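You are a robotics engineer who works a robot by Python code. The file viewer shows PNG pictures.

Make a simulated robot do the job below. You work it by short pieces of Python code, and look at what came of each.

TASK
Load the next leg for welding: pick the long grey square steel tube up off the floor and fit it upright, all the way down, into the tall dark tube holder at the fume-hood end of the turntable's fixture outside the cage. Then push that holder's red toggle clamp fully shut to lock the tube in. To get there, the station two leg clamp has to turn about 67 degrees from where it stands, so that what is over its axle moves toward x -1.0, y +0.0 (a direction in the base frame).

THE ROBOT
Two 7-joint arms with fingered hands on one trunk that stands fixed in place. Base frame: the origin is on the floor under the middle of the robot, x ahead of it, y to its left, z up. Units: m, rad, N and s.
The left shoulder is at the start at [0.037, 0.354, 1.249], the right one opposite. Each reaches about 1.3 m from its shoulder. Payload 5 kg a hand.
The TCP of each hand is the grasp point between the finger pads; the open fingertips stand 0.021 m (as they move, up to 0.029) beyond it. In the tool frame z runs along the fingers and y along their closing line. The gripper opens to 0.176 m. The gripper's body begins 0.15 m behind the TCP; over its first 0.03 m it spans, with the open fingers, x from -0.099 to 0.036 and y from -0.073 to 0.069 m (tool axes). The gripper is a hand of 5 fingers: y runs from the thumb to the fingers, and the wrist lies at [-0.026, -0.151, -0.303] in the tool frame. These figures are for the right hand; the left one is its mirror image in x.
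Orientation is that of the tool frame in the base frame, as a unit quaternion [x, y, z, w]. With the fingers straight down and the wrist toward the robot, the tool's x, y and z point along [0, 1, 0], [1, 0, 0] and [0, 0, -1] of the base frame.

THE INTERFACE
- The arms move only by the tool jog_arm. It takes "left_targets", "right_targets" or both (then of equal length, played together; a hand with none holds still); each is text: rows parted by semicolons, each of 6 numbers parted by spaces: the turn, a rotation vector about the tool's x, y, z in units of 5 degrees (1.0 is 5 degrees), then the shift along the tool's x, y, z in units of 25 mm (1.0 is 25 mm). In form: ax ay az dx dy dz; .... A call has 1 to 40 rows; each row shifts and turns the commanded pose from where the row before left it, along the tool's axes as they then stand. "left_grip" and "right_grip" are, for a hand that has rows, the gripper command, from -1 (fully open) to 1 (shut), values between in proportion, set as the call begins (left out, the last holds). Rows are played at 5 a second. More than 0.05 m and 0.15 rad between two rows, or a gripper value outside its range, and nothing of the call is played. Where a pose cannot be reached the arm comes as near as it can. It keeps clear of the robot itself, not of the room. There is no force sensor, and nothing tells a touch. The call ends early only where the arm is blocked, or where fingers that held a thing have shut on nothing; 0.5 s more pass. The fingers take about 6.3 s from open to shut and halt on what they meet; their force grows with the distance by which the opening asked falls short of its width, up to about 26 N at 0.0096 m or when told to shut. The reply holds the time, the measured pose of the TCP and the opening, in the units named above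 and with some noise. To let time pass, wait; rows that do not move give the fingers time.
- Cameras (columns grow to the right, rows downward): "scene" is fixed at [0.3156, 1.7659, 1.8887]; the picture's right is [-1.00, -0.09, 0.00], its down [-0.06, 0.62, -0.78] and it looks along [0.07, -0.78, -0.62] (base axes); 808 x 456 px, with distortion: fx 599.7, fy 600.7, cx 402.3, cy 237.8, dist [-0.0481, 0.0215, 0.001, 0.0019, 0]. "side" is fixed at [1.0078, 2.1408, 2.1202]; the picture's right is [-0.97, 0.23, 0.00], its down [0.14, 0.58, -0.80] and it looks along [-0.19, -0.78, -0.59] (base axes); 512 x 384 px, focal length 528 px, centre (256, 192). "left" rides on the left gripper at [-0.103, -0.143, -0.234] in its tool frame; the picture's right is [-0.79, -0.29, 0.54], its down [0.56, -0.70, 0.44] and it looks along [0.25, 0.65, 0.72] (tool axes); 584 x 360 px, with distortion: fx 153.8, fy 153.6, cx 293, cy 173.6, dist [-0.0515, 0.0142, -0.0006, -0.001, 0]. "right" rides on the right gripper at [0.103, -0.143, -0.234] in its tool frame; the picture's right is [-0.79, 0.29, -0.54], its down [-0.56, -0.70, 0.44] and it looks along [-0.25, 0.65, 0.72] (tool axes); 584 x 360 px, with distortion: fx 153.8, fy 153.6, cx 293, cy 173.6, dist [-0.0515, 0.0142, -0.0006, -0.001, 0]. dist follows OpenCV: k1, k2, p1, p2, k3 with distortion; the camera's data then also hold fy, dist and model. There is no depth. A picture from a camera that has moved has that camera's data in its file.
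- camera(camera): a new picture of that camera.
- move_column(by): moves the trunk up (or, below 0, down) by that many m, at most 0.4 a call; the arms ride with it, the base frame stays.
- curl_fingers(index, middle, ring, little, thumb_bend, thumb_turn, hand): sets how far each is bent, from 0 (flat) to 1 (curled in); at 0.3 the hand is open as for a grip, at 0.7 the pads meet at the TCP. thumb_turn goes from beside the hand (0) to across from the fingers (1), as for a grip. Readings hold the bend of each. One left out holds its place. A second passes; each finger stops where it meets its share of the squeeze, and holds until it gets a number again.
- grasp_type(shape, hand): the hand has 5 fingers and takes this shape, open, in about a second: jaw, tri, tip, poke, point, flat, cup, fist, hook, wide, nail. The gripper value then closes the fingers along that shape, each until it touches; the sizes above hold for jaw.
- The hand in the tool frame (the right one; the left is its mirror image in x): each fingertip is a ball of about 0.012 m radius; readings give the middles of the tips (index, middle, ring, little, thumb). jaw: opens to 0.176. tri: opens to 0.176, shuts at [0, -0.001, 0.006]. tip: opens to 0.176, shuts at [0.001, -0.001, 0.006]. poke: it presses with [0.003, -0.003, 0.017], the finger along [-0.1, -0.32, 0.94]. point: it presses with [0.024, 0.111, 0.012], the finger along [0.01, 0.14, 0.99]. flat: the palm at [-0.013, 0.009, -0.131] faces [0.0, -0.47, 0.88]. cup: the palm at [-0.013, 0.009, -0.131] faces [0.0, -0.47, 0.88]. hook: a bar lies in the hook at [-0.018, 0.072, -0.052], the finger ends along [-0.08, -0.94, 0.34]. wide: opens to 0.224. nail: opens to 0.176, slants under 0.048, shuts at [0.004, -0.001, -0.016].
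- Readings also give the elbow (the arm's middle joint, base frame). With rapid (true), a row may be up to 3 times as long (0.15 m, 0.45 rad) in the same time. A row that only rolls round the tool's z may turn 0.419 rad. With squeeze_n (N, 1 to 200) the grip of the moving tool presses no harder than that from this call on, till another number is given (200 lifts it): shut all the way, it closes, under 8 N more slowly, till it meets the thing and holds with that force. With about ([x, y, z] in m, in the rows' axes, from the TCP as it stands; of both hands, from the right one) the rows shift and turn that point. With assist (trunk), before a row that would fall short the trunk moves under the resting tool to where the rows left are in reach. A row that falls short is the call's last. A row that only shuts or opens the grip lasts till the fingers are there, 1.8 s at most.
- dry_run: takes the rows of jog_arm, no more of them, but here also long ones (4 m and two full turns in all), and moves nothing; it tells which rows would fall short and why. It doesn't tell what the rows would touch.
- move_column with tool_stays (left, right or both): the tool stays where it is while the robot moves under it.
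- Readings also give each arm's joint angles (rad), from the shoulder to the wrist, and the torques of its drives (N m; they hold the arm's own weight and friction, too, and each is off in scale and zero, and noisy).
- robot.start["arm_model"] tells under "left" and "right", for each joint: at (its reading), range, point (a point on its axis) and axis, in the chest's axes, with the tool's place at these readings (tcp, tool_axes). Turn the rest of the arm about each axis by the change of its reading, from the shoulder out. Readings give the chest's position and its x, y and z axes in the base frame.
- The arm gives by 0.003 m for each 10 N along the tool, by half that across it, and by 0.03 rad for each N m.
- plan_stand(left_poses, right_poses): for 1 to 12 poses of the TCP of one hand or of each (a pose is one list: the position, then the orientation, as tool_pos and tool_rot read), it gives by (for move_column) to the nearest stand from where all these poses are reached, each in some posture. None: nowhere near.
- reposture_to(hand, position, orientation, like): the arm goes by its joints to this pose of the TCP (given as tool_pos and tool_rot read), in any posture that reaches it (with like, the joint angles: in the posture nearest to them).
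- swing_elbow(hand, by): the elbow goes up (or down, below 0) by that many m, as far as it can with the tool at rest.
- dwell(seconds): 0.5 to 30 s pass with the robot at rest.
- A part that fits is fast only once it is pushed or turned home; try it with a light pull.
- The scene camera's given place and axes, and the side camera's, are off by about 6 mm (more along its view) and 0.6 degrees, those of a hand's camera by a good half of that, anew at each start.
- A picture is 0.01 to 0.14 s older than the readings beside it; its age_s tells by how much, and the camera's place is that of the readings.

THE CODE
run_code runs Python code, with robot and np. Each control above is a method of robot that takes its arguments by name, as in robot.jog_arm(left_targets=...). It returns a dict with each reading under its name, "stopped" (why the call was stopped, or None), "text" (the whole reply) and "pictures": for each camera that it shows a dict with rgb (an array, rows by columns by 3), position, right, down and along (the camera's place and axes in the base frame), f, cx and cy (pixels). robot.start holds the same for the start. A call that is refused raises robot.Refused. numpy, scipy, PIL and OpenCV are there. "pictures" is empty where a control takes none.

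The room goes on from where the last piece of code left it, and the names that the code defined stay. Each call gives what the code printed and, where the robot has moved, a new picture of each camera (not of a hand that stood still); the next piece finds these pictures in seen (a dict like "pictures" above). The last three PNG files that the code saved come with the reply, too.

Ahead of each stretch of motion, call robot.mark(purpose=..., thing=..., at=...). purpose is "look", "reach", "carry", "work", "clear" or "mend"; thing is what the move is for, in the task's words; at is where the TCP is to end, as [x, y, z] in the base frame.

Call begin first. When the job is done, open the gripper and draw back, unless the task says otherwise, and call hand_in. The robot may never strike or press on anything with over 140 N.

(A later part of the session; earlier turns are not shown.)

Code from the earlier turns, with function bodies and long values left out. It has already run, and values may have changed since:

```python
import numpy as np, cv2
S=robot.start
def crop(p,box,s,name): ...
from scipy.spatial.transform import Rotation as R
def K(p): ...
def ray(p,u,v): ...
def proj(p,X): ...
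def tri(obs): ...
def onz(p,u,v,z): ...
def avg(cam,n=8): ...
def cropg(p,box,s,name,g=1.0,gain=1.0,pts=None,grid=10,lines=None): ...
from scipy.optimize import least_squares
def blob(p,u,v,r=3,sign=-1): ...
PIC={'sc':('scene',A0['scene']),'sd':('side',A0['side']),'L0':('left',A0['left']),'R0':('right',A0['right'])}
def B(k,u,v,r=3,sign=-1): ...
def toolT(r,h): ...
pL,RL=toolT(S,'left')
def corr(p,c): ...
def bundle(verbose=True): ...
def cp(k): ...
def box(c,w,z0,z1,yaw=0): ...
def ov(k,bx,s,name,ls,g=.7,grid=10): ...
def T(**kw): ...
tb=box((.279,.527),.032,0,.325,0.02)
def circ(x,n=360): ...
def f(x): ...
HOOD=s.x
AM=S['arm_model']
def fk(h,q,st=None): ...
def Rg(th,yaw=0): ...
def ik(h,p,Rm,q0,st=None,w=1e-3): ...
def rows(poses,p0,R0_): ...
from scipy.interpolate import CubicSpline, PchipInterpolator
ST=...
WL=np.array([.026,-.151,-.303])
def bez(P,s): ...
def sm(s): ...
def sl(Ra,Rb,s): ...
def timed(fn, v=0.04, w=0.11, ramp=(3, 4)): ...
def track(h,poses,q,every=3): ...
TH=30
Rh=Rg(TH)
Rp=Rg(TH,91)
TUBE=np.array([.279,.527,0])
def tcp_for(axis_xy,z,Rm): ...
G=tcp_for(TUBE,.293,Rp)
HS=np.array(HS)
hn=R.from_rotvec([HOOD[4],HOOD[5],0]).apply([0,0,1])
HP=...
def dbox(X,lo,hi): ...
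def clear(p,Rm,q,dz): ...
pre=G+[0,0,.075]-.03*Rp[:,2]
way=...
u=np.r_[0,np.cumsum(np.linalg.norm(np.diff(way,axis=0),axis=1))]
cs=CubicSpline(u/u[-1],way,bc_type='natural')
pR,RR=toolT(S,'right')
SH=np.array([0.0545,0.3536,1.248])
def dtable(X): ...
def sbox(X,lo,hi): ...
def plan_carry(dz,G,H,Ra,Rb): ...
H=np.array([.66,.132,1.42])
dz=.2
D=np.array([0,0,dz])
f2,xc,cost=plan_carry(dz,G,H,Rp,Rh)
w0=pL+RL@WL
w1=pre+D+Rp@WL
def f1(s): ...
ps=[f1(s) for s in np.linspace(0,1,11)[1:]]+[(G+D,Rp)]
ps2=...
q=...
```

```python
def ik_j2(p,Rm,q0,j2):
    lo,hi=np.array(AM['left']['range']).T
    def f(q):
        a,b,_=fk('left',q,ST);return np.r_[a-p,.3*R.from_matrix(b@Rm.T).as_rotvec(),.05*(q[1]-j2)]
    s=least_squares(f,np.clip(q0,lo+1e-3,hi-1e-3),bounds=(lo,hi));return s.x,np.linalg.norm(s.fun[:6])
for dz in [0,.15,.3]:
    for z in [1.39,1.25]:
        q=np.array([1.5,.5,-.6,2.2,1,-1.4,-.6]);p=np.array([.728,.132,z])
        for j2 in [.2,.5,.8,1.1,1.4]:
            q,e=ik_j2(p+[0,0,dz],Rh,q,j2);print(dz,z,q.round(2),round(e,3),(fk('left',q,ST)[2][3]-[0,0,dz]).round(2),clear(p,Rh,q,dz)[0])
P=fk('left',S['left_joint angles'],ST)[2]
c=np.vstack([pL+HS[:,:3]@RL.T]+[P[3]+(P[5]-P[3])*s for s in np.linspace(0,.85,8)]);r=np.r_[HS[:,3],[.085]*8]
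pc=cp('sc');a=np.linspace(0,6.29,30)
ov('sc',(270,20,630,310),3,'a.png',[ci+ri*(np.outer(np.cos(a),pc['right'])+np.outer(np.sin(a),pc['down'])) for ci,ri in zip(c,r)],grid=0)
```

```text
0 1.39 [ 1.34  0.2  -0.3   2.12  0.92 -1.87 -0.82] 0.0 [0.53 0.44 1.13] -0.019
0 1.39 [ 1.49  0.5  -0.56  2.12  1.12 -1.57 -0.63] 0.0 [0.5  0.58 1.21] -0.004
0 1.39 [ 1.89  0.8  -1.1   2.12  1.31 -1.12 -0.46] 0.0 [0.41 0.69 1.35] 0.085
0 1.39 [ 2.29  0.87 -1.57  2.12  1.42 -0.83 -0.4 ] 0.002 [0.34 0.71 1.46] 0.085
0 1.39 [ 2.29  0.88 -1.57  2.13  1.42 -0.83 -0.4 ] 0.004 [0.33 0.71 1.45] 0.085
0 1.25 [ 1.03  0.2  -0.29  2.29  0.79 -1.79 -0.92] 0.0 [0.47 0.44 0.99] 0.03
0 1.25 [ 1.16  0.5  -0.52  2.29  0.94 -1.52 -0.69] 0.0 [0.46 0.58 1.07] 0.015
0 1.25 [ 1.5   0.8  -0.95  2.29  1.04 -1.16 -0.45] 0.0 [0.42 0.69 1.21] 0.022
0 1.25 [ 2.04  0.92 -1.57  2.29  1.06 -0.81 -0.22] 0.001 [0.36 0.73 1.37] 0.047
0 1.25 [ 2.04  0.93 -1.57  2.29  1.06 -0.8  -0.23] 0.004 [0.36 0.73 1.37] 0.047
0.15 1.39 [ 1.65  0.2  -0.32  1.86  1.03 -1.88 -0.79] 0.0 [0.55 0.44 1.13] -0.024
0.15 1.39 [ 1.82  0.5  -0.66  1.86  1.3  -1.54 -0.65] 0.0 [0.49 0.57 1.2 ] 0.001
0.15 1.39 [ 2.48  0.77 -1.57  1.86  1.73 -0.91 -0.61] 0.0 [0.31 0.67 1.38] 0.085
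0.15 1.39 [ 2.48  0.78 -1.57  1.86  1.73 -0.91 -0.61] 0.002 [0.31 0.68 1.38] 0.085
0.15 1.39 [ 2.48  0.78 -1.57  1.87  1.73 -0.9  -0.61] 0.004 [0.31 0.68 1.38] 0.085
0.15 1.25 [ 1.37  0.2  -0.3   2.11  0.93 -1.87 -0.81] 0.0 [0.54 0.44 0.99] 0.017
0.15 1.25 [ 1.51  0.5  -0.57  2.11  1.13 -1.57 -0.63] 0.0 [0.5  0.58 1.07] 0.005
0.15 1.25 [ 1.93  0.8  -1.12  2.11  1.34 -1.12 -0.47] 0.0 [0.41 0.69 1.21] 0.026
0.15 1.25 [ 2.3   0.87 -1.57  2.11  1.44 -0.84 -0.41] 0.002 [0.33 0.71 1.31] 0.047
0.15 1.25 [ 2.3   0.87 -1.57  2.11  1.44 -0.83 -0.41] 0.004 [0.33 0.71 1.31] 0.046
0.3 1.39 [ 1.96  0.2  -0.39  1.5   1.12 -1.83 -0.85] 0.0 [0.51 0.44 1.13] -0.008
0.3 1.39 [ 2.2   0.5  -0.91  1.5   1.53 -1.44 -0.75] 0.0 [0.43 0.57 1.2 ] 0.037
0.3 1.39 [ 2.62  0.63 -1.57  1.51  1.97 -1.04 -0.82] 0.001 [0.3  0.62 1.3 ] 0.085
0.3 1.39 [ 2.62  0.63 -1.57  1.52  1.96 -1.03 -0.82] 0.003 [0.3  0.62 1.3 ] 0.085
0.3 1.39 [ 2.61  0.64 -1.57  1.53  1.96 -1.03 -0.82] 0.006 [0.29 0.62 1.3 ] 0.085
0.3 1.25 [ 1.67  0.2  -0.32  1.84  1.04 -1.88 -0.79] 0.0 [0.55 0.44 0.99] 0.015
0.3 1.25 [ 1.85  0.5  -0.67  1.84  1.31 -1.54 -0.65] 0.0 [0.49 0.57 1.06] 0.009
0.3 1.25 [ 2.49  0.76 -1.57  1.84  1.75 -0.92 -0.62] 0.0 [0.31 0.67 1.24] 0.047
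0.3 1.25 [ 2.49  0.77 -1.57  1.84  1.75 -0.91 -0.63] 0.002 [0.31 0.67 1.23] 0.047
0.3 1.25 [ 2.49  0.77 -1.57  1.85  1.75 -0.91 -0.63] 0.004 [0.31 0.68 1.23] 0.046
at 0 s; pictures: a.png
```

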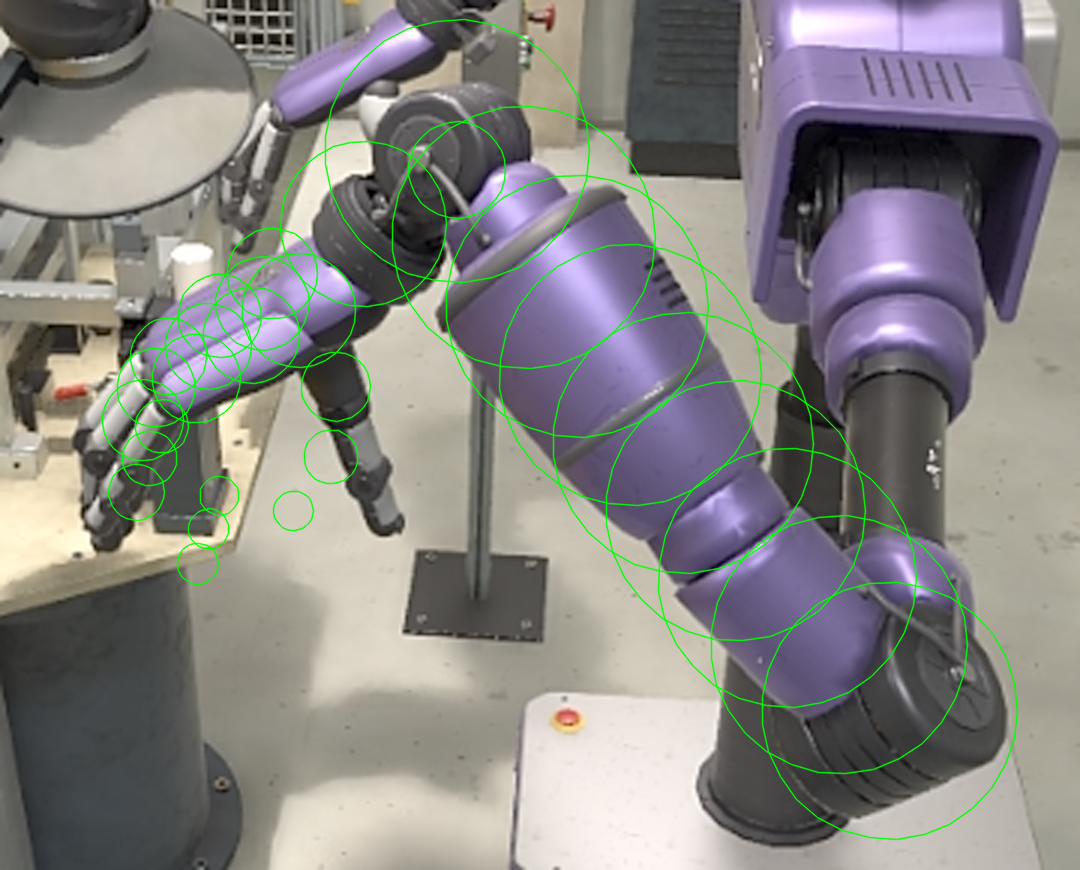

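```python
HS[0,3]=.07
def darm(q,dz):
    P=fk('left',q,ST)[2]-[0,0,dz]
    a=P[4]-P[5];a/=np.linalg.norm(a)
    t=(HP-P[5])@a;rad=np.linalg.norm(HP-P[5]-np.outer(t,a),axis=1)
    tt=np.linspace(0,.48,49);rr=np.interp(tt,[0,.06,.08,.2,.27,.4,.48],[.065,.06,.08,.07,.06,.07,.08])
    d=np.hypot(t[:,None]-tt,np.maximum(0,rad[:,None]-rr)).min()
    return d
def clear(p,Rm,q,dz):
    c=p+HS[:,:3]@Rm.T
    dh=(np.linalg.norm(c[:,None]-HP,axis=2).min(1)-HS[:,3]).min()
    tp=p+np.outer(np.linspace(0,-.293,30),[0,0,1])
    dt=min(sbox(tp,[.69,-.4,.75],[.8,.172,.99]).min(),sbox(tp,[.674,.11,.99],[.717,.153,1.078]).min(),dtable(tp).min())
    return round(darm(q,dz),3),round(dh,3),round(dt,3)
def ik_j(p,Rm,q0,j,v):
    lo,hi=np.array(AM['left']['range']).T
    def f(q):
        a,b,_=fk('left',q,ST);return np.r_[a-p,.3*R.from_matrix(b@Rm.T).as_rotvec(),.05*(q[j]-v)]
    s=least_squares(f,np.clip(q0,lo+1e-3,hi-1e-3),bounds=(lo,hi));return s.x,np.linalg.norm(s.fun[:6])
dz=.15
for th in [15,26,30]:
    q=np.array([1.5,.5,-.6,2.2,1,-1.4,-.6])
    for j3 in [-.3,-.6,-.9,-1.2,-1.5,-1.9]:
        o=[]
        for z in [1.39,1.3,1.22,1.14,1.06]:
            p=np.array([.728,.132,z]);q,e=ik_j(p+[0,0,dz],Rg(th),q,2,j3);o.append(clear(p,Rg(th),q,dz)[0])
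        print(th,j3,o,q.round(2))
for th in [22,24,26,28]:
    print(th,robot.plan_stand(left_poses=[list(G)+list(R.from_matrix(Rg(th,91)).as_quat())])['text'])
    Rp_=Rg(th,91);w1=G+[0,0,.08]+Rp_@WL
    ps=[(bez([w0,[.43,.62,1.0],w1],s)-sl(RL,Rp_,s)@WL,sl(RL,Rp_,s)) for s in np.linspace(0,1,11)[1:]]+[(G,Rp_)]
    print(robot.dry_run(left_targets=rows(ps,pL,RL))['text'].split('\n')[0])
```

```text
15 -0.3 [0.012, 0.045, 0.088, 0.131, 0.195] [ 0.75  0.2  -0.3   2.44  0.58 -1.53 -1.17]
15 -0.6 [0.016, 0.033, 0.067, 0.124, 0.182] [ 0.96  0.61 -0.6   2.44  0.63 -1.25 -0.77]
15 -0.9 [0.057, 0.042, 0.061, 0.107, 0.171] [ 1.21  0.81 -0.9   2.44  0.61 -1.08 -0.5 ]
15 -1.2 [0.092, 0.058, 0.061, 0.098, 0.156] [ 1.48  0.91 -1.2   2.44  0.55 -0.96 -0.29]
15 -1.5 [0.113, 0.07, 0.064, 0.092, 0.145] [ 1.75  0.95 -1.5   2.44  0.48 -0.87 -0.09]
15 -1.9 [0.133, 0.087, 0.071, 0.088, 0.126] [ 2.12  0.92 -1.9   2.44  0.34 -0.78  0.2 ]
26 -0.3 [0.001, 0.012, 0.04, 0.084, 0.14] [ 0.89  0.21 -0.3   2.36  0.7  -1.69 -1.01]
26 -0.6 [0.001, 0.005, 0.027, 0.072, 0.13] [ 1.09  0.59 -0.6   2.36  0.84 -1.37 -0.68]
26 -0.9 [0.062, 0.028, 0.026, 0.058, 0.117] [ 1.33  0.8  -0.9   2.36  0.87 -1.15 -0.48]
26 -1.2 [0.104, 0.055, 0.034, 0.053, 0.104] [ 1.6   0.9  -1.2   2.36  0.86 -0.99 -0.32]
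26 -1.5 [0.124, 0.072, 0.042, 0.051, 0.095] [ 1.86  0.93 -1.5   2.36  0.83 -0.85 -0.17]
26 -1.9 [0.137, 0.092, 0.057, 0.053, 0.084] [ 2.22  0.9  -1.9   2.36  0.73 -0.68  0.07]
30 -0.3 [0.001, 0.003, 0.025, 0.069, 0.12] [ 0.94  0.21 -0.3   2.32  0.75 -1.74 -0.95]
30 -0.6 [0.0, 0.001, 0.013, 0.053, 0.111] [ 1.13  0.59 -0.6   2.32  0.91 -1.41 -0.66]
30 -0.9 [0.061, 0.025, 0.015, 0.041, 0.098] [ 1.37  0.79 -0.9   2.32  0.96 -1.17 -0.48]
30 -1.2 [0.101, 0.055, 0.026, 0.037, 0.086] [ 1.63  0.89 -1.2   2.32  0.97 -1.   -0.34]
30 -1.5 [0.114, 0.074, 0.036, 0.037, 0.077] [ 1.9   0.92 -1.5   2.32  0.96 -0.85 -0.21]
30 -1.9 [0.129, 0.095, 0.053, 0.041, 0.068] [ 2.25  0.9  -1.9   2.32  0.89 -0.66 -0.  ]
22 by: None
left hand would fall short: row 11 (row 11: the arm would meet the robot's body; short by 0.006 m and 0.0 rad; no clear posture reaches the last pose from here; it does with the tool turned by [0.0, 0.105, 0.244] rad about the base axes; with assist the robot looks for a place from which the rows are in reach)
24 by: -0.1
every row is in reach
26 by: -0.1
every row is in reach
28 by: -0.1
every row is in reach
at 0 s; pictures: scene, side
```

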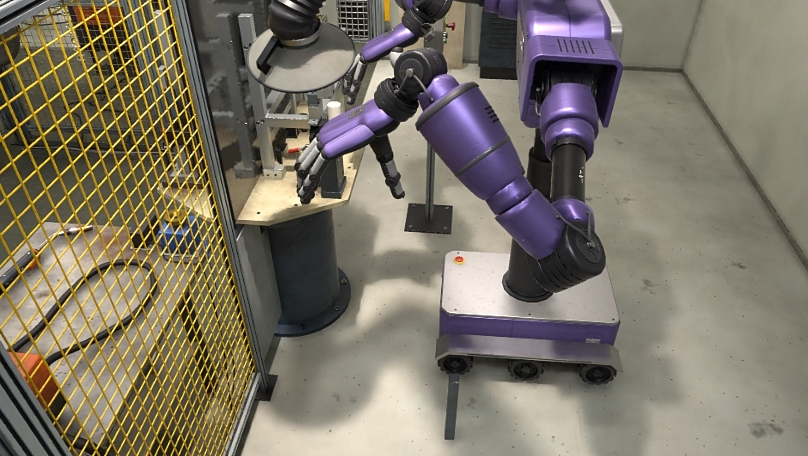

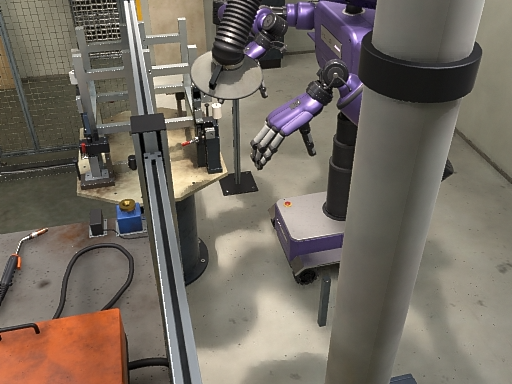

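```python
TH=16;Rh=Rg(TH);Rp=Rg(TH,1)
G=tcp_for(TUBE,.296,Rp)
pre=G+[0,0,.07]-.03*Rp[:,2]
RPARK=pR+[-.02,-.22,0]
def mk_reach(dz,bulge):
    D=np.array([0,0,dz]);w1=pre+D+Rp@WL
    def f1(s):
        Rm=R.from_euler('z',bulge*np.sin(np.pi*s),degrees=True).as_matrix()@sl(RL,Rp,s)
        return bez([w0,[.33,.74,1.0],w1],s)-Rm@WL,Rm
    return f1
def f2(s): return bez([G,G+[0,0,.2],[.50,.56,.62],[.78,.48,.88],[.70,.22,1.02],[.56,.13,1.33],[.66,.132,1.40]],s),sl(Rp,Rh,s)
for dz in [.15,.2,.25]:
  D=np.array([0,0,dz])
  for bulge in [0,20,35,50]:
    f1=mk_reach(dz,bulge)
    ps=[f1(s) for s in np.linspace(0,1,13)[1:]]+[(G+D,Rp)]
    ps2=[(f2(s)[0]+D,f2(s)[1]) for s in np.linspace(0,1,22)[1:]]+[(np.array([.728,.132,z])+D,Rh) for z in [1.39,1.3,1.2,1.1,1.05]]
    pr=[(pR+D,RR)]+[(RPARK+D,RR)]*(len(ps+ps2)-1)
    print(dz,bulge,robot.dry_run(left_targets=rows(ps+ps2,pL,RL),right_targets=rows(pr,pR,RR))['text'].split('\n')[0][:260])
  print([round(np.linalg.norm(p+Rm@WL-SH),2) for p,Rm in ps+ps2])
dz=.2;D=np.array([0,0,dz]);f1=mk_reach(dz,35)
ps=[f1(s) for s in np.linspace(0,1,13)[1:]]+[(G+D,Rp)]
ps2=[(f2(s)[0]+D,f2(s)[1]) for s in np.linspace(0,1,22)[1:]]+[(np.array([.728,.132,z])+D,Rh) for z in [1.39,1.3,1.2,1.1,1.05]]
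q=np.array(S['left_joint angles'])
for i,(p,Rm) in enumerate(ps+ps2):
    q,e=ik('left',p,Rm,q,ST);print(i+1,(p-D).round(3),q.round(2),'%.3f'%e,clear(p-D,Rm,q,dz))
```

```text
0.15 0 left hand would fall short: row 11, 12, 13, 14, 15, 16, 17, 25, 26, 27, 28, 29, 30, 31, 32 (row 11: joint 7 at its end (1 is at the shoulder); short by 0.004 m and 0.0 rad; another posture of the arm reaches the last pose; with assist the robot looks for a pla
0.15 20 left hand would fall short: row 25, 26, 27, 28, 29, 30, 31 (row 25: joint 4 at its end (1 is at the shoulder); short by 0.047 m and 0.0 rad; another posture of the arm reaches the last pose; with assist the robot looks for a place from which the rows are in re
0.15 35 left hand would fall short: row 25, 26, 27, 28, 29, 30, 31 (row 25: joint 4 at its end (1 is at the shoulder); short by 0.048 m and 0.0 rad; another posture of the arm reaches the last pose; with assist the robot looks for a place from which the rows are in re
0.15 50 left hand would fall short: row 25, 26, 27, 28, 29, 30, 31, 32 (row 25: joint 1, 4 at its end (1 is at the shoulder); short by 0.055 m and 0.0 rad; another posture of the arm reaches the last pose; with assist the robot looks for a place from which the rows ar
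[0.47, 0.46, 0.45, 0.45, 0.45, 0.47, 0.49, 0.52, 0.55, 0.6, 0.65, 0.7, 0.77, 0.72, 0.67, 0.63, 0.58, 0.54, 0.5, 0.47, 0.43, 0.4, 0.38, 0.36, 0.34, 0.33, 0.33, 0.34, 0.36, 0.39, 0.42, 0.45, 0.49, 0.53, 0.56, 0.5, 0.45, 0.41, 0.4]
0.2 0 left hand would fall short: row 12, 13, 14, 15, 16, 24, 25, 26, 27, 28, 29, 30, 31 (row 12: joint 7 at its end (1 is at the shoulder); short by 0.067 m and 0.14 rad; another posture of the arm reaches the last pose; with assist the robot looks for a place from
0.2 20 left hand would fall short: row 24, 25, 26, 27, 28, 29, 30, 31, 39 (row 24: joint 4 at its end (1 is at the shoulder); short by 0.047 m and 0.0 rad; another posture of the arm reaches the last pose; with assist the robot looks for a place from which the rows a
0.2 35 left hand would fall short: row 24, 25, 26, 27, 28, 29, 30, 31, 39 (row 24: joint 4 at its end (1 is at the shoulder); short by 0.047 m and 0.0 rad; another posture of the arm reaches the last pose; with assist the robot looks for a place from which the rows a
0.2 50 left hand would fall short: row 24, 25, 26, 27, 28, 29, 30, 31, 39 (row 24: joint 4 at its end (1 is at the shoulder); short by 0.034 m and 0.0 rad; another posture of the arm reaches the last pose; with assist the robot looks for a place from which the rows a
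[0.47, 0.46, 0.45, 0.45, 0.45, 0.46, 0.48, 0.5, 0.53, 0.57, 0.61, 0.66, 0.72, 0.67, 0.63, 0.58, 0.54, 0.5, 0.46, 0.43, 0.4, 0.38, 0.36, 0.35, 0.34, 0.34, 0.34, 0.36, 0.39, 0.42, 0.46, 0.49, 0.53, 0.57, 0.6, 0.54, 0.47, 0.43, 0.41]
0.25 0 left hand would fall short: row 12, 13, 14, 15, 23, 24, 25, 26, 27, 28, 29, 30 (row 12: joint 7 at its end (1 is at the shoulder); short by 0.039 m and 0.087 rad; another posture of the arm reaches the last pose; with assist the robot looks for a place from wh
0.25 20 left hand would fall short: row 23, 24, 25, 26, 27, 28, 29, 30 (row 23: joint 4 at its end (1 is at the shoulder); short by 0.047 m and 0.0 rad; another posture of the arm reaches the last pose; with assist the robot looks for a place from which the rows are i
0.25 35 left hand would fall short: row 23, 24, 25, 26, 27, 28, 29, 30 (row 23: joint 4 at its end (1 is at the shoulder); short by 0.047 m and 0.0 rad; another posture of the arm reaches the last pose; with assist the robot looks for a place from which the rows are i
0.25 50 left hand would fall short: row 23, 24, 25, 26, 27, 28, 29, 30 (row 23: joint 4 at its end (1 is at the shoulder); short by 0.047 m and 0.0 rad; another posture of the arm reaches the last pose; with assist the robot looks for a place from which the rows are i
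[0.47, 0.46, 0.45, 0.44, 0.45, 0.45, 0.47, 0.49, 0.51, 0.54, 0.57, 0.61, 0.68, 0.63, 0.58, 0.54, 0.5, 0.46, 0.43, 0.4, 0.38, 0.36, 0.35, 0.34, 0.34, 0.35, 0.37, 0.39, 0.42, 0.46, 0.49, 0.53, 0.57, 0.61, 0.64, 0.57, 0.5, 0.45, 0.43]
1 [0.554 0.691 0.863] [-0.02  1.11  0.71  2.27  1.13 -1.68  0.33] 0.000 (0.312, 0.254, 0.499)
2 [0.554 0.735 0.808] [-0.15  0.97  0.76  2.3   0.93 -1.59  0.21] 0.000 (0.366, 0.307, 0.537)
3 [0.544 0.774 0.757] [-0.27  0.85  0.79  2.33  0.76 -1.45  0.09] 0.000 (0.419, 0.366, 0.576)
4 [0.528 0.805 0.709] [-0.38  0.72  0.79  2.33  0.63 -1.28 -0.04] 0.000 (0.473, 0.428, 0.611)
5 [0.51  0.825 0.663] [-0.49  0.62  0.79  2.32  0.54 -1.08 -0.18] 0.000 (0.529, 0.493, 0.637)
6 [0.491 0.83  0.619] [-0.6   0.54  0.76  2.3   0.5  -0.83 -0.32] 0.000 (0.587, 0.56, 0.652)
7 [0.472 0.82  0.577] [-0.75  0.51  0.71  2.26  0.49 -0.55 -0.46] 0.000 (0.647, 0.619, 0.653)
8 [0.451 0.792 0.536] [-0.91  0.54  0.63  2.2   0.46 -0.24 -0.56] 0.000 (0.71, 0.657, 0.639)
9 [0.424 0.745 0.496] [-1.03  0.6   0.52  2.13  0.36  0.07 -0.64] 0.000 (0.776, 0.697, 0.614)
10 [0.383 0.682 0.456] [-1.11  0.65  0.39  2.04  0.23  0.36 -0.72] 0.000 (0.838, 0.751, 0.58)
11 [0.324 0.606 0.415] [-1.14  0.68  0.25  1.93  0.06  0.62 -0.84] 0.000 (0.898, 0.823, 0.547)
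12 [0.243 0.526 0.374] [-1.12  0.7   0.11  1.8  -0.12  0.84 -0.99] 0.000 (0.949, 0.912, 0.52)
13 [0.272 0.527 0.296] [-0.91  0.67 -0.01  1.6  -0.16  0.88 -0.98] 0.000 (0.951, 0.974, 0.506)
14 [0.279 0.528 0.351] [-1.02  0.71  0.07  1.75 -0.14  0.82 -0.96] 0.000 (0.946, 0.921, 0.503)
15 [0.3   0.529 0.403] [-1.11  0.75  0.15  1.88 -0.11  0.75 -0.92] 0.000 (0.911, 0.865, 0.493)
16 [0.33  0.529 0.454] [-1.15  0.73  0.27  2.   -0.21  0.68 -0.77] 0.000 (0.864, 0.806, 0.477)
17 [0.368 0.527 0.505] [-1.15  0.7   0.38  2.11 -0.36  0.62 -0.54] 0.000 (0.814, 0.744, 0.456)
18 [0.411 0.521 0.556] [-1.15  0.74  0.46  2.2  -0.42  0.53 -0.39] 0.000 (0.755, 0.681, 0.428)
19 [0.455 0.51  0.608] [-1.15  0.82  0.53  2.29 -0.44  0.42 -0.25] 0.000 (0.687, 0.616, 0.396)
20 [0.499 0.495 0.662] [-1.15  0.92  0.61  2.37 -0.47  0.3  -0.09] 0.000 (0.619, 0.551, 0.361)
21 [0.54  0.475 0.716] [-1.15  1.03  0.71  2.44 -0.61  0.18  0.18] 0.000 (0.55, 0.487, 0.322)
22 [0.576 0.45  0.772] [-1.15  1.15  0.82  2.49 -1.25  0.1   0.97] 0.000 (0.481, 0.422, 0.282)
23 [0.605 0.421 0.828] [-0.82  1.17  0.71  2.51 -1.79  0.28  1.62] 0.006 (0.421, 0.361, 0.242)
24 [0.628 0.388 0.886] [-0.65  1.29  0.67  2.51 -1.91  0.35  1.92] 0.016 (0.353, 0.303, 0.202)
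25 [0.643 0.353 0.944] [-0.54  1.47  0.68  2.51 -2.04  0.38  2.24] 0.022 (0.281, 0.251, 0.164)
26 [0.651 0.316 1.003] [-0.48  1.65  0.75  2.51 -2.13  0.42  2.55] 0.022 (0.216, 0.205, 0.128)
27 [0.653 0.279 1.062] [-0.43  1.81  0.84  2.51 -2.17  0.48  2.79] 0.017 (0.173, 0.167, 0.096)
28 [0.65  0.244 1.12 ] [-0.39  1.93  0.94  2.51 -2.17  0.55  2.96] 0.005 (0.159, 0.142, 0.072)
29 [0.643 0.211 1.178] [-0.35  2.04  1.04  2.47 -2.07  0.6   3.  ] 0.000 (0.155, 0.136, 0.061)
30 [0.636 0.183 1.234] [-0.28  2.13  1.09  2.4  -1.92  0.61  2.98] 0.000 (0.16, 0.124, 0.049)
31 [0.631 0.161 1.286] [-0.24  2.21  1.14  2.31 -1.78  0.62  2.92] 0.000 (0.176, 0.106, 0.044)
32 [0.63  0.144 1.334] [-0.22  2.26  1.18  2.22 -1.65  0.63  2.84] 0.000 (0.189, 0.099, 0.044)
33 [0.639 0.135 1.373] [-0.22  2.31  1.21  2.13 -1.55  0.64  2.75] 0.000 (0.196, 0.101, 0.035)
34 [0.66  0.132 1.4  ] [-0.25  2.34  1.23  2.04 -1.48  0.65  2.67] 0.000 (0.191, 0.1, 0.032)
35 [0.728 0.132 1.39 ] [-0.34  2.38  1.2   1.95 -1.52  0.58  2.61] 0.000 (0.136, 0.083, 0.022)
36 [0.728 0.132 1.3  ] [-0.42  2.32  1.19  2.12 -1.83  0.57  2.86] 0.000 (0.093, 0.093, 0.011)
37 [0.728 0.132 1.2  ] [-0.73  2.24  1.38  2.27 -2.15  0.7   3.  ] 0.000 (0.072, 0.093, -0.038)
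38 [0.728 0.132 1.1  ] [-1.15  2.2   1.62  2.38 -2.39  0.84  3.  ] 0.000 (0.115, 0.143, -0.038)
39 [0.728 0.132 1.05 ] [-1.15  2.18  1.53  2.39 -2.44  0.78  3.  ] 0.015 (0.132, 0.179, -0.038)
at 0 s; pictures: scene, side
```

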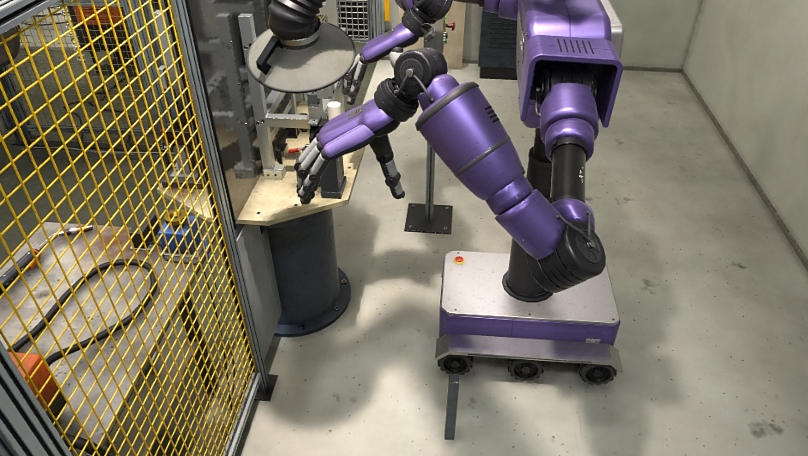

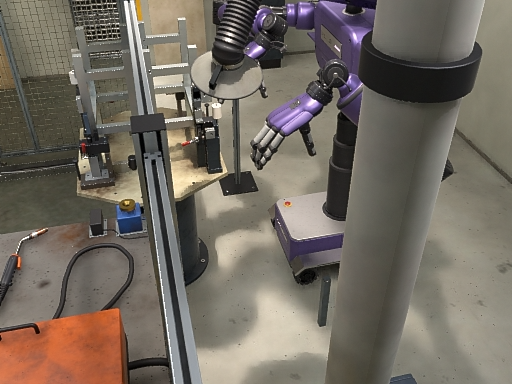

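```python
dz=.28;D=np.array([0,0,dz]);RPARK=pR+[-.08,0,0]
def plan_carry(dz,G,H,Ra,Rb):
    ss=np.linspace(0,1,50)
    def path(x):
        P=[G,G+[0,0,.14]]+list(x.reshape(-1,3))+[H]
        return lambda s:(bez(P,s),sl(Ra,Rb,s))
    def f(x):
        fn=path(x);ps=[fn(s) for s in ss];out=[]
        X=np.array([p for p,_ in ps])
        for p,Rm in ps:
            c=p+HS[:,:3]@Rm.T
            dh=(np.linalg.norm(c[:,None]-HP[:180],axis=2).min(1)-HS[:,3]).min()
            tp=p+np.outer(np.linspace(0,-.296,30),[0,0,1])
            dt=min(sbox(tp,[.69,-.4,.75],[.8,.172,.99]).min(),sbox(tp,[.674,.11,.99],[.717,.153,1.078]).min(),dtable(tp).min())
            out+=[30*max(0,.42-np.linalg.norm(p+Rm@WL-SH+[0,0,dz])),10*max(0,.09-dh),10*max(0,.06-dt)]
        return np.r_[out,np.diff(X,axis=0).ravel()*2,np.diff(X,2,axis=0).ravel()*30]
    x0=np.r_[.55,.65,.6,.75,.5,.85,.63,.2,1.1]
    s=least_squares(f,x0,max_nfev=25);return path(s.x),s.x,s.cost
H=np.array([.635,.15,1.39])
f2,xc,cost=plan_carry(dz,G,H,Rp,Rh);print(xc.round(3),cost)
for bulge in [10,15,20,30]:
    f1=mk_reach(dz,bulge)
    ps=[f1(s) for s in np.linspace(0,1,13)[1:]]+[(G+D,Rp)]
    ps2=[(f2(s)[0]+D,f2(s)[1]) for s in np.linspace(0,1,22)[1:]]+[(np.array([.728,.132,z])+D,Rh) for z in [1.39,1.3,1.2,1.1,1.04]]
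    pr=[(RPARK,RR)]*(len(ps+ps2))
    print(dz,bulge,robot.dry_run(left_targets=rows(ps+ps2,pL,RL),right_targets=rows(pr,pR,RR))['text'].split('\n')[0][:260])
    pt=timed(f1,v=.04,w=.11)+[(G+D,Rp)]
    print('   timed',len(pt),robot.dry_run(left_targets=rows(pt+ps2[1::2],pL,RL),right_targets=rows([(RPARK,RR)]*len(pt+ps2[1::2]),pR,RR))['text'].split('\n')[0][:260])
for p,Rm in ps2: print((p-D).round(3),round(np.linalg.norm(p+Rm@WL-SH),3),clear(p-D,Rm,q,dz)[1:])
```

```text
[0.563 0.592 0.662 0.976 0.572 0.994 0.524 0.217 1.101] 0.17173957681030544
0.28 10 left hand would fall short: row 12, 13, 14, 15 (row 12: the arm would meet the robot's body; short by 0.024 m and 0.052 rad; another posture of the arm reaches the last pose; with assist the robot looks for a place from which the rows are in reach)
   timed 24 left hand would fall short: row 22, 23, 24, 25 (row 22: joint 7 at its end (1 is at the shoulder); short by 0.018 m and 0.035 rad; another posture of the arm reaches the last pose; with assist the robot looks for a place from which the rows are in reach)
0.28 15 every row is in reach
   timed 25 every row is in reach
0.28 20 every row is in reach
   timed 25 every row is in reach
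0.28 30 every row is in reach
   timed 27 every row is in reach
[0.278 0.528 0.331] 0.621 (0.939, 0.504)
[0.297 0.531 0.371] 0.588 (0.896, 0.497)
[0.325 0.536 0.413] 0.554 (0.845, 0.486)
[0.361 0.54  0.46 ] 0.521 (0.788, 0.47)
[0.403 0.543 0.509] 0.49 (0.726, 0.451)
[0.449 0.544 0.561] 0.463 (0.662, 0.428)
[0.496 0.541 0.615] 0.443 (0.596, 0.402)
[0.541 0.536 0.67 ] 0.43 (0.529, 0.374)
[0.582 0.525 0.726] 0.423 (0.463, 0.344)
[0.618 0.511 0.782] 0.42 (0.399, 0.312)
[0.647 0.491 0.838] 0.42 (0.336, 0.28)
[0.668 0.465 0.893] 0.42 (0.277, 0.248)
[0.679 0.435 0.948] 0.42 (0.224, 0.216)
[0.682 0.401 1.001] 0.42 (0.177, 0.185)
[0.677 0.363 1.053] 0.421 (0.138, 0.155)
[0.665 0.322 1.105] 0.425 (0.109, 0.127)
[0.65  0.281 1.157] 0.437 (0.1, 0.109)
[0.634 0.24  1.21 ] 0.46 (0.112, 0.088)
[0.622 0.203 1.266] 0.495 (0.094, 0.072)
[0.62  0.172 1.325] 0.545 (0.083, 0.057)
[0.635 0.15  1.39 ] 0.61 (0.092, 0.043)
[0.728 0.132 1.39 ] 0.662 (0.083, 0.022)
[0.728 0.132 1.3  ] 0.592 (0.093, 0.011)
[0.728 0.132 1.2  ] 0.522 (0.093, -0.038)
[0.728 0.132 1.1  ] 0.463 (0.143, -0.038)
[0.728 0.132 1.04 ] 0.435 (0.186, -0.038)
at 0 s; pictures: scene, side
```

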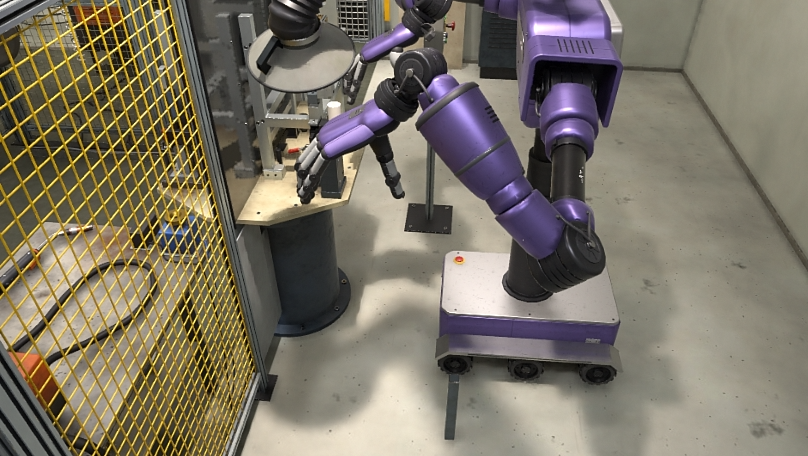

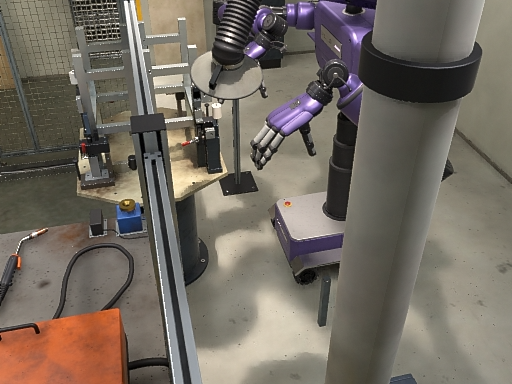

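```python
Rdown=np.array([[0,1,0],[1,0,0],[0,0,-1.]])
CMD={'left':(pL.copy(),Rdown.copy()),'right':(pR.copy(),Rdown.copy())}
def go(left=None,right=None,show=True,**kw):
    global last
    if left is not None: kw['left_targets']=rows(left,*CMD['left'])
    if right is not None: kw['right_targets']=rows(right,*CMD['right'])
    r=robot.jog_arm(**kw);last=r
    for h,ps in (('left',left),('right',right)):
        if ps is not None:
            CMD[h]=ps[-1];p,Rm=toolT(r,h)
            print(h,'err mm',((p-ps[-1][0])*1000).round(1),'deg',np.degrees(R.from_matrix(Rm@ps[-1][1].T).as_rotvec()).round(2))
    print('stopped',r['stopped'])
    if show: print('\n'.join(l for l in r['text'].split('\n') if right is not None or not l.startswith('right')))
    return r
robot.mark(purpose='reach',thing='long grey square steel tube',at=[float(v) for v in G])
r=robot.grasp_type(shape='tri',hand='left');print(r['left_fingertips'],r['left_bend'])
pt=timed(mk_reach(dz,21),v=.04,w=.11)
pr=[(pR+(RPARK-pR)*sm((i+1)/8),Rdown) for i in range(len(pt))]
r=go(pt,pr,left_grip=0.1)
```

```text
[[-0.0151, 0.0986, 0.0059], [0.0147, 0.0995, 0.007], [0.0442, -0.0132, -0.094], [0.0639, -0.0158, -0.0991], [0.0003, -0.1015, 0.0033]] [0.31, 0.3, 0.94, 0.93, 0.31, 0.97]
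left err mm [-2.4  0.5 -3.2] deg [0.02 0.26 0.31]
right err mm [-0.9  0.1  0.1] deg [0. 0. 0.]
stopped None
t: 8.8
left_tool_pos: [0.2408, 0.5269, 0.6511]
left_tool_rot: [0.8, 0.009, 0.6, -0.007]
left_grip_width: 0.0796
left_shape: tri
left_bend: [0.52, 0.52, 0.95, 0.96, 0.52, 1.0]
left_fingertips: [[-0.0145, 0.0517, 0.0064], [0.0162, 0.0526, 0.007], [0.044, -0.0119, -0.0974], [0.0635, -0.0137, -0.1076], [0.0005, -0.0537, 0.0046]]
left_joint angles: [-1.171, 0.386, 0.438, 1.983, -0.611, 0.923, -0.506]
left_joint torques: [-18.53, 9.56, 11.6, 20.51, 4.83, 5.18, 0.47]
left_elbow: [-0.3841, 0.5592, 1.066]
right_tool_pos: [0.4799, 0.0302, 1.0519]
right_tool_rot: [0.707, 0.707, 0.0, 0.0]
right_grip_width: 0.1755
right_shape: jaw
right_bend: [0.3, 0.3, 0.3, 0.3, 0.3, 0.97]
right_fingertips: [[0.0113, 0.0996, 0.0056], [-0.0192, 0.0992, 0.0066], [-0.0478, 0.1008, -0.0003], [-0.0752, 0.0982, -0.0322], [0.0001, -0.1006, 0.0042]]
right_joint angles: [2.014, 0.19, -1.564, 2.293, -1.812, 1.719, -1.056]
right_joint torques: [47.74, 5.88, 33.18, -14.17, -5.74, 1.88, 0.2]
right_elbow: [0.4982, -0.4154, 1.4315]
left joints allow a turn about the tool's z of: [1.92, -3.316]
right joints allow a turn about the tool's z of: [5.411, -1.396]
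trunk travel left (down, up): [-0.408, 0.393]
chest position: [0.0339, -0.001, 1.2485]
chest axes: [[0.9968, 0.0001, -0.0799], [-0.0001, 1.0, -0.0001], [0.0799, 0.0001, 0.9968]]
at 9 s; pictures: scene, right, left, side
```

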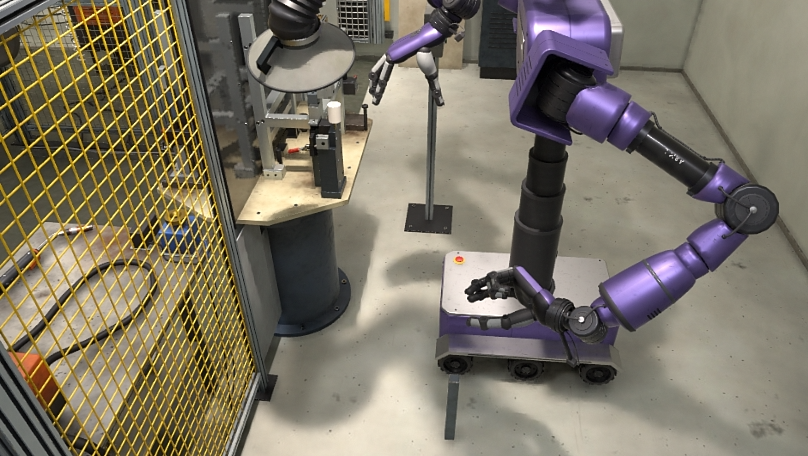

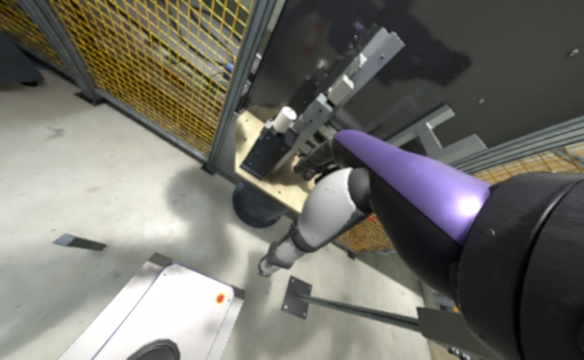

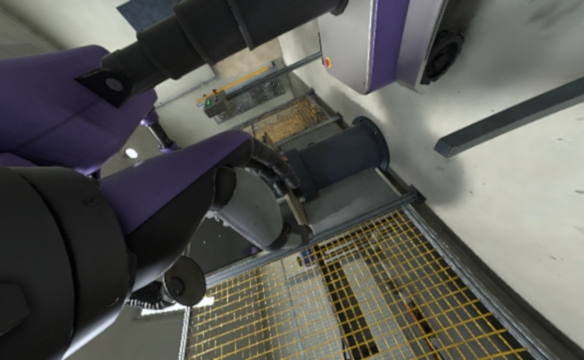

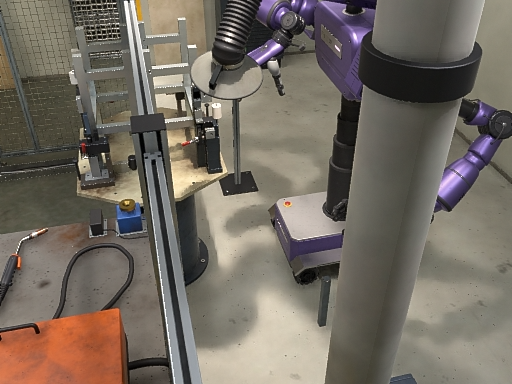

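```python
PIC['sc1']=('scene',avg('scene'));PIC['L1']=('left',avg('left'));PIC['R1']=('right',avg('right'))
cropg(cp('sc1'),(275,90,355,205),11,'a.png',g=.6)
ov('L1',(420,70,584,170),6,'b.png',tb)
cropg(cp('R1'),(230,20,410,190),6,'c.png',g=.7)
```

```text
at 9 s; pictures: a.png, b.png, c.png
```

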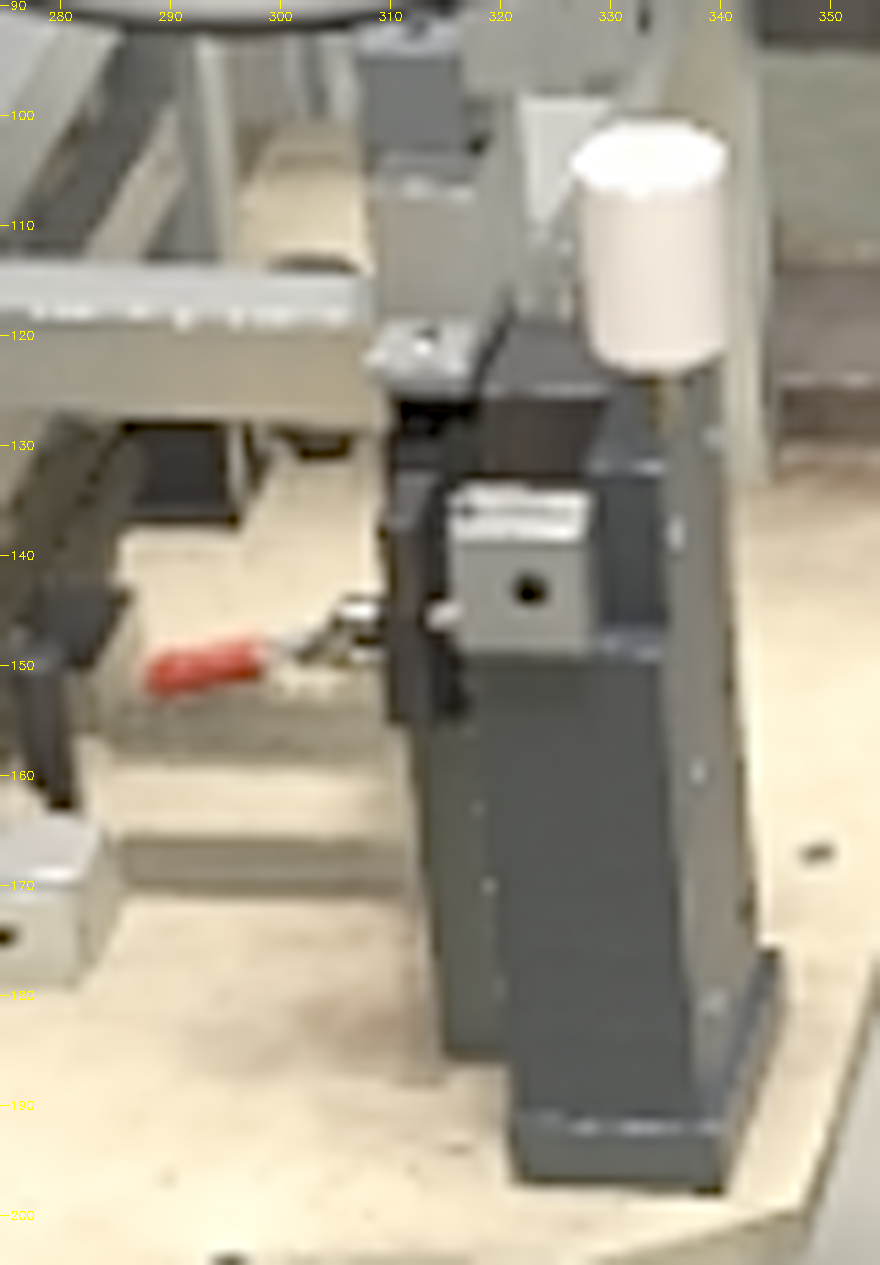

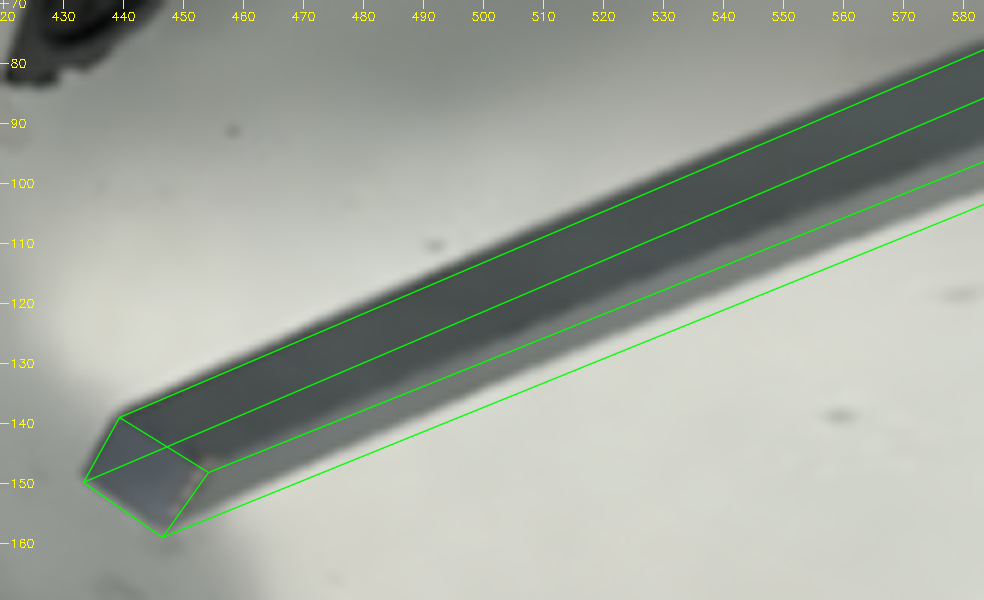

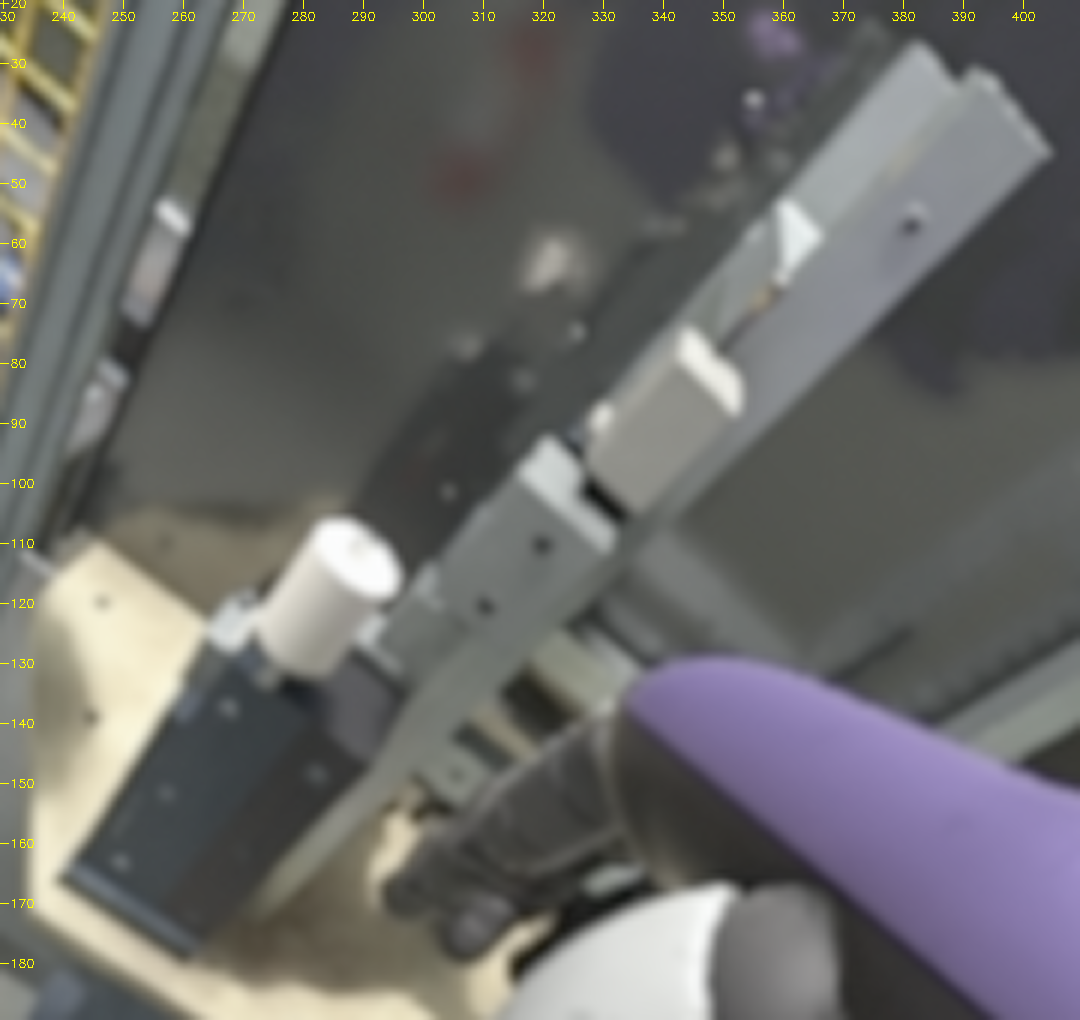

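```python
print('plate top +y-x',T(R0=(309.3,113.5),R1=(315.8,99),sc1=(328.5,109)))
print('plate top +y+x',T(R0=(315.5,104),R1=(321,91.7),sc1=(321.8,110)))
print('plate top -y-x',T(R0=(327,128.5),R1=(331,112),sc1=(330.5,98.5)))
print('plate top +y-x RR',T(R0=(309.3,113.5),R1=(315.8,99)))
print('hole',T(R0=(314.3,126.5),R1=(319.8,110.4)),T(R0=(303.4,136.8),R1=(310.3,120.6)))
print('beige bot +y',T(R0=(322.3,112.5),R1=(326.8,96.5)))
print('beige top +y',T(R0=(340.5,91),R1=(342,78.5)))
print('beige top -y',T(R0=(352.5,103),R1=(352.5,89)))
print('post top',T(R0=(416,50.5),R1=(405,45)),T(R0=(404.5,35.5),R1=(395,31.5)))
print('post top sd',T(R0=(400.5,33.5),R1=(391.5,30.3),sd=(186.8,47.3)))
print('grey bolt',T(sd=(211.2,133.3),L0=(442.3,77.2),sc1=(322.7,143.3)))
print('dark top +y +x',T(sd=(202.5,122),L0=(458.2,49.3),sc1=(318,124.7)))
print('wall top +y -x',T(sd=(217.5,125),L0=(467.3,65.3),R0=(256,145.5),sc1=(334.8,132.2)))
print('wall top +y +x',T(sd=(213,125.1),L0=(458,64.3),sc1=(328.2,132)))
print('pad top -y +x',T(sd=(204.2,127.4),L0=(442.7,63.3),sc1=(315.5,133.4)))
pk=box((.735,.1317),.04,.95,.99)+box((.725,.0885),(.061,.047),.77,.99)
ov('sc1',(300,95,350,160),14,'a.png',pk,g=.6);ov('sd',(185,95,230,150),16,'b.png',pk,g=.6);ov('L0',(425,20,520,100),10,'c.png',pk,g=.6)
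```

```text
plate top +y-x (array([0.7327, 0.1058, 1.1018]), [array([-10.3,   6.1]), array([-9.3,  6. ]), array([ -6., -17.])])
plate top +y+x (array([0.7527, 0.1088, 1.1121]), [array([-12.7,   7.7]), array([-11.3,   6.7]), array([ -6.2, -20.9])])
plate top -y-x (array([0.7323, 0.0531, 1.1061]), [array([-9.3,  4.7]), array([-8.4,  5.1]), array([ -4.5, -15. ])])
plate top +y-x RR (array([0.7281, 0.0978, 1.1313]), [array([0., 0.]), array([-0., -0.])])
hole (array([0.7207, 0.0724, 1.1197]), [array([-0.1, -0. ]), array([0.1, 0. ])]) (array([0.7235, 0.0728, 1.0797]), [array([0.1, 0. ]), array([-0.1, -0. ])])
beige bot +y (array([0.7022, 0.0845, 1.1626]), [array([-0.3, -0.1]), array([0.3, 0.1])])
beige top +y (array([0.7361, 0.0812, 1.2014]), [array([-0.3, -0. ]), array([0.3, 0. ])])
beige top -y (array([0.7393, 0.0473, 1.2005]), [array([-0.1,  0. ]), array([ 0.1, -0. ])])
post top (array([0.8095, 0.0182, 1.3151]), [array([-0.4,  0.5]), array([ 0.3, -0.5])]) (array([0.7791, 0.059 , 1.3133]), [array([-0.1,  0.1]), array([ 0.1, -0.1])])
post top sd (array([0.793 , 0.0632, 1.312 ]), [array([-0.1,  0.2]), array([ 0.5, -0.4]), array([0. , 0.2])])
grey bolt (array([0.7296, 0.1726, 0.9638]), [array([-0. ,  0.2]), array([-0.1,  0.4]), array([-0. , -0.5])])
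dark top +y +x (array([0.7555, 0.1127, 0.9916]), [array([ 0.1, -0.1]), array([ 0.4, -0.6]), array([-0.2,  0.5])])
wall top +y -x (array([0.6952, 0.1502, 0.9895]), [array([ 0.3, -0.2]), array([-0.3,  0.1]), array([0.2, 0.2]), array([-0.4,  0.2])])
wall top +y +x (array([0.7154, 0.1504, 0.9897]), [array([0.2, 0.2]), array([ 0.4, -0.7]), array([-0.2,  0.1])])
pad top -y +x (array([0.7549, 0.1513, 0.9838]), [array([0.1, 0.3]), array([ 0.1, -0.5]), array([ 0.1, -0.1])])
at 9 s; pictures: a.png, b.png, c.png
```

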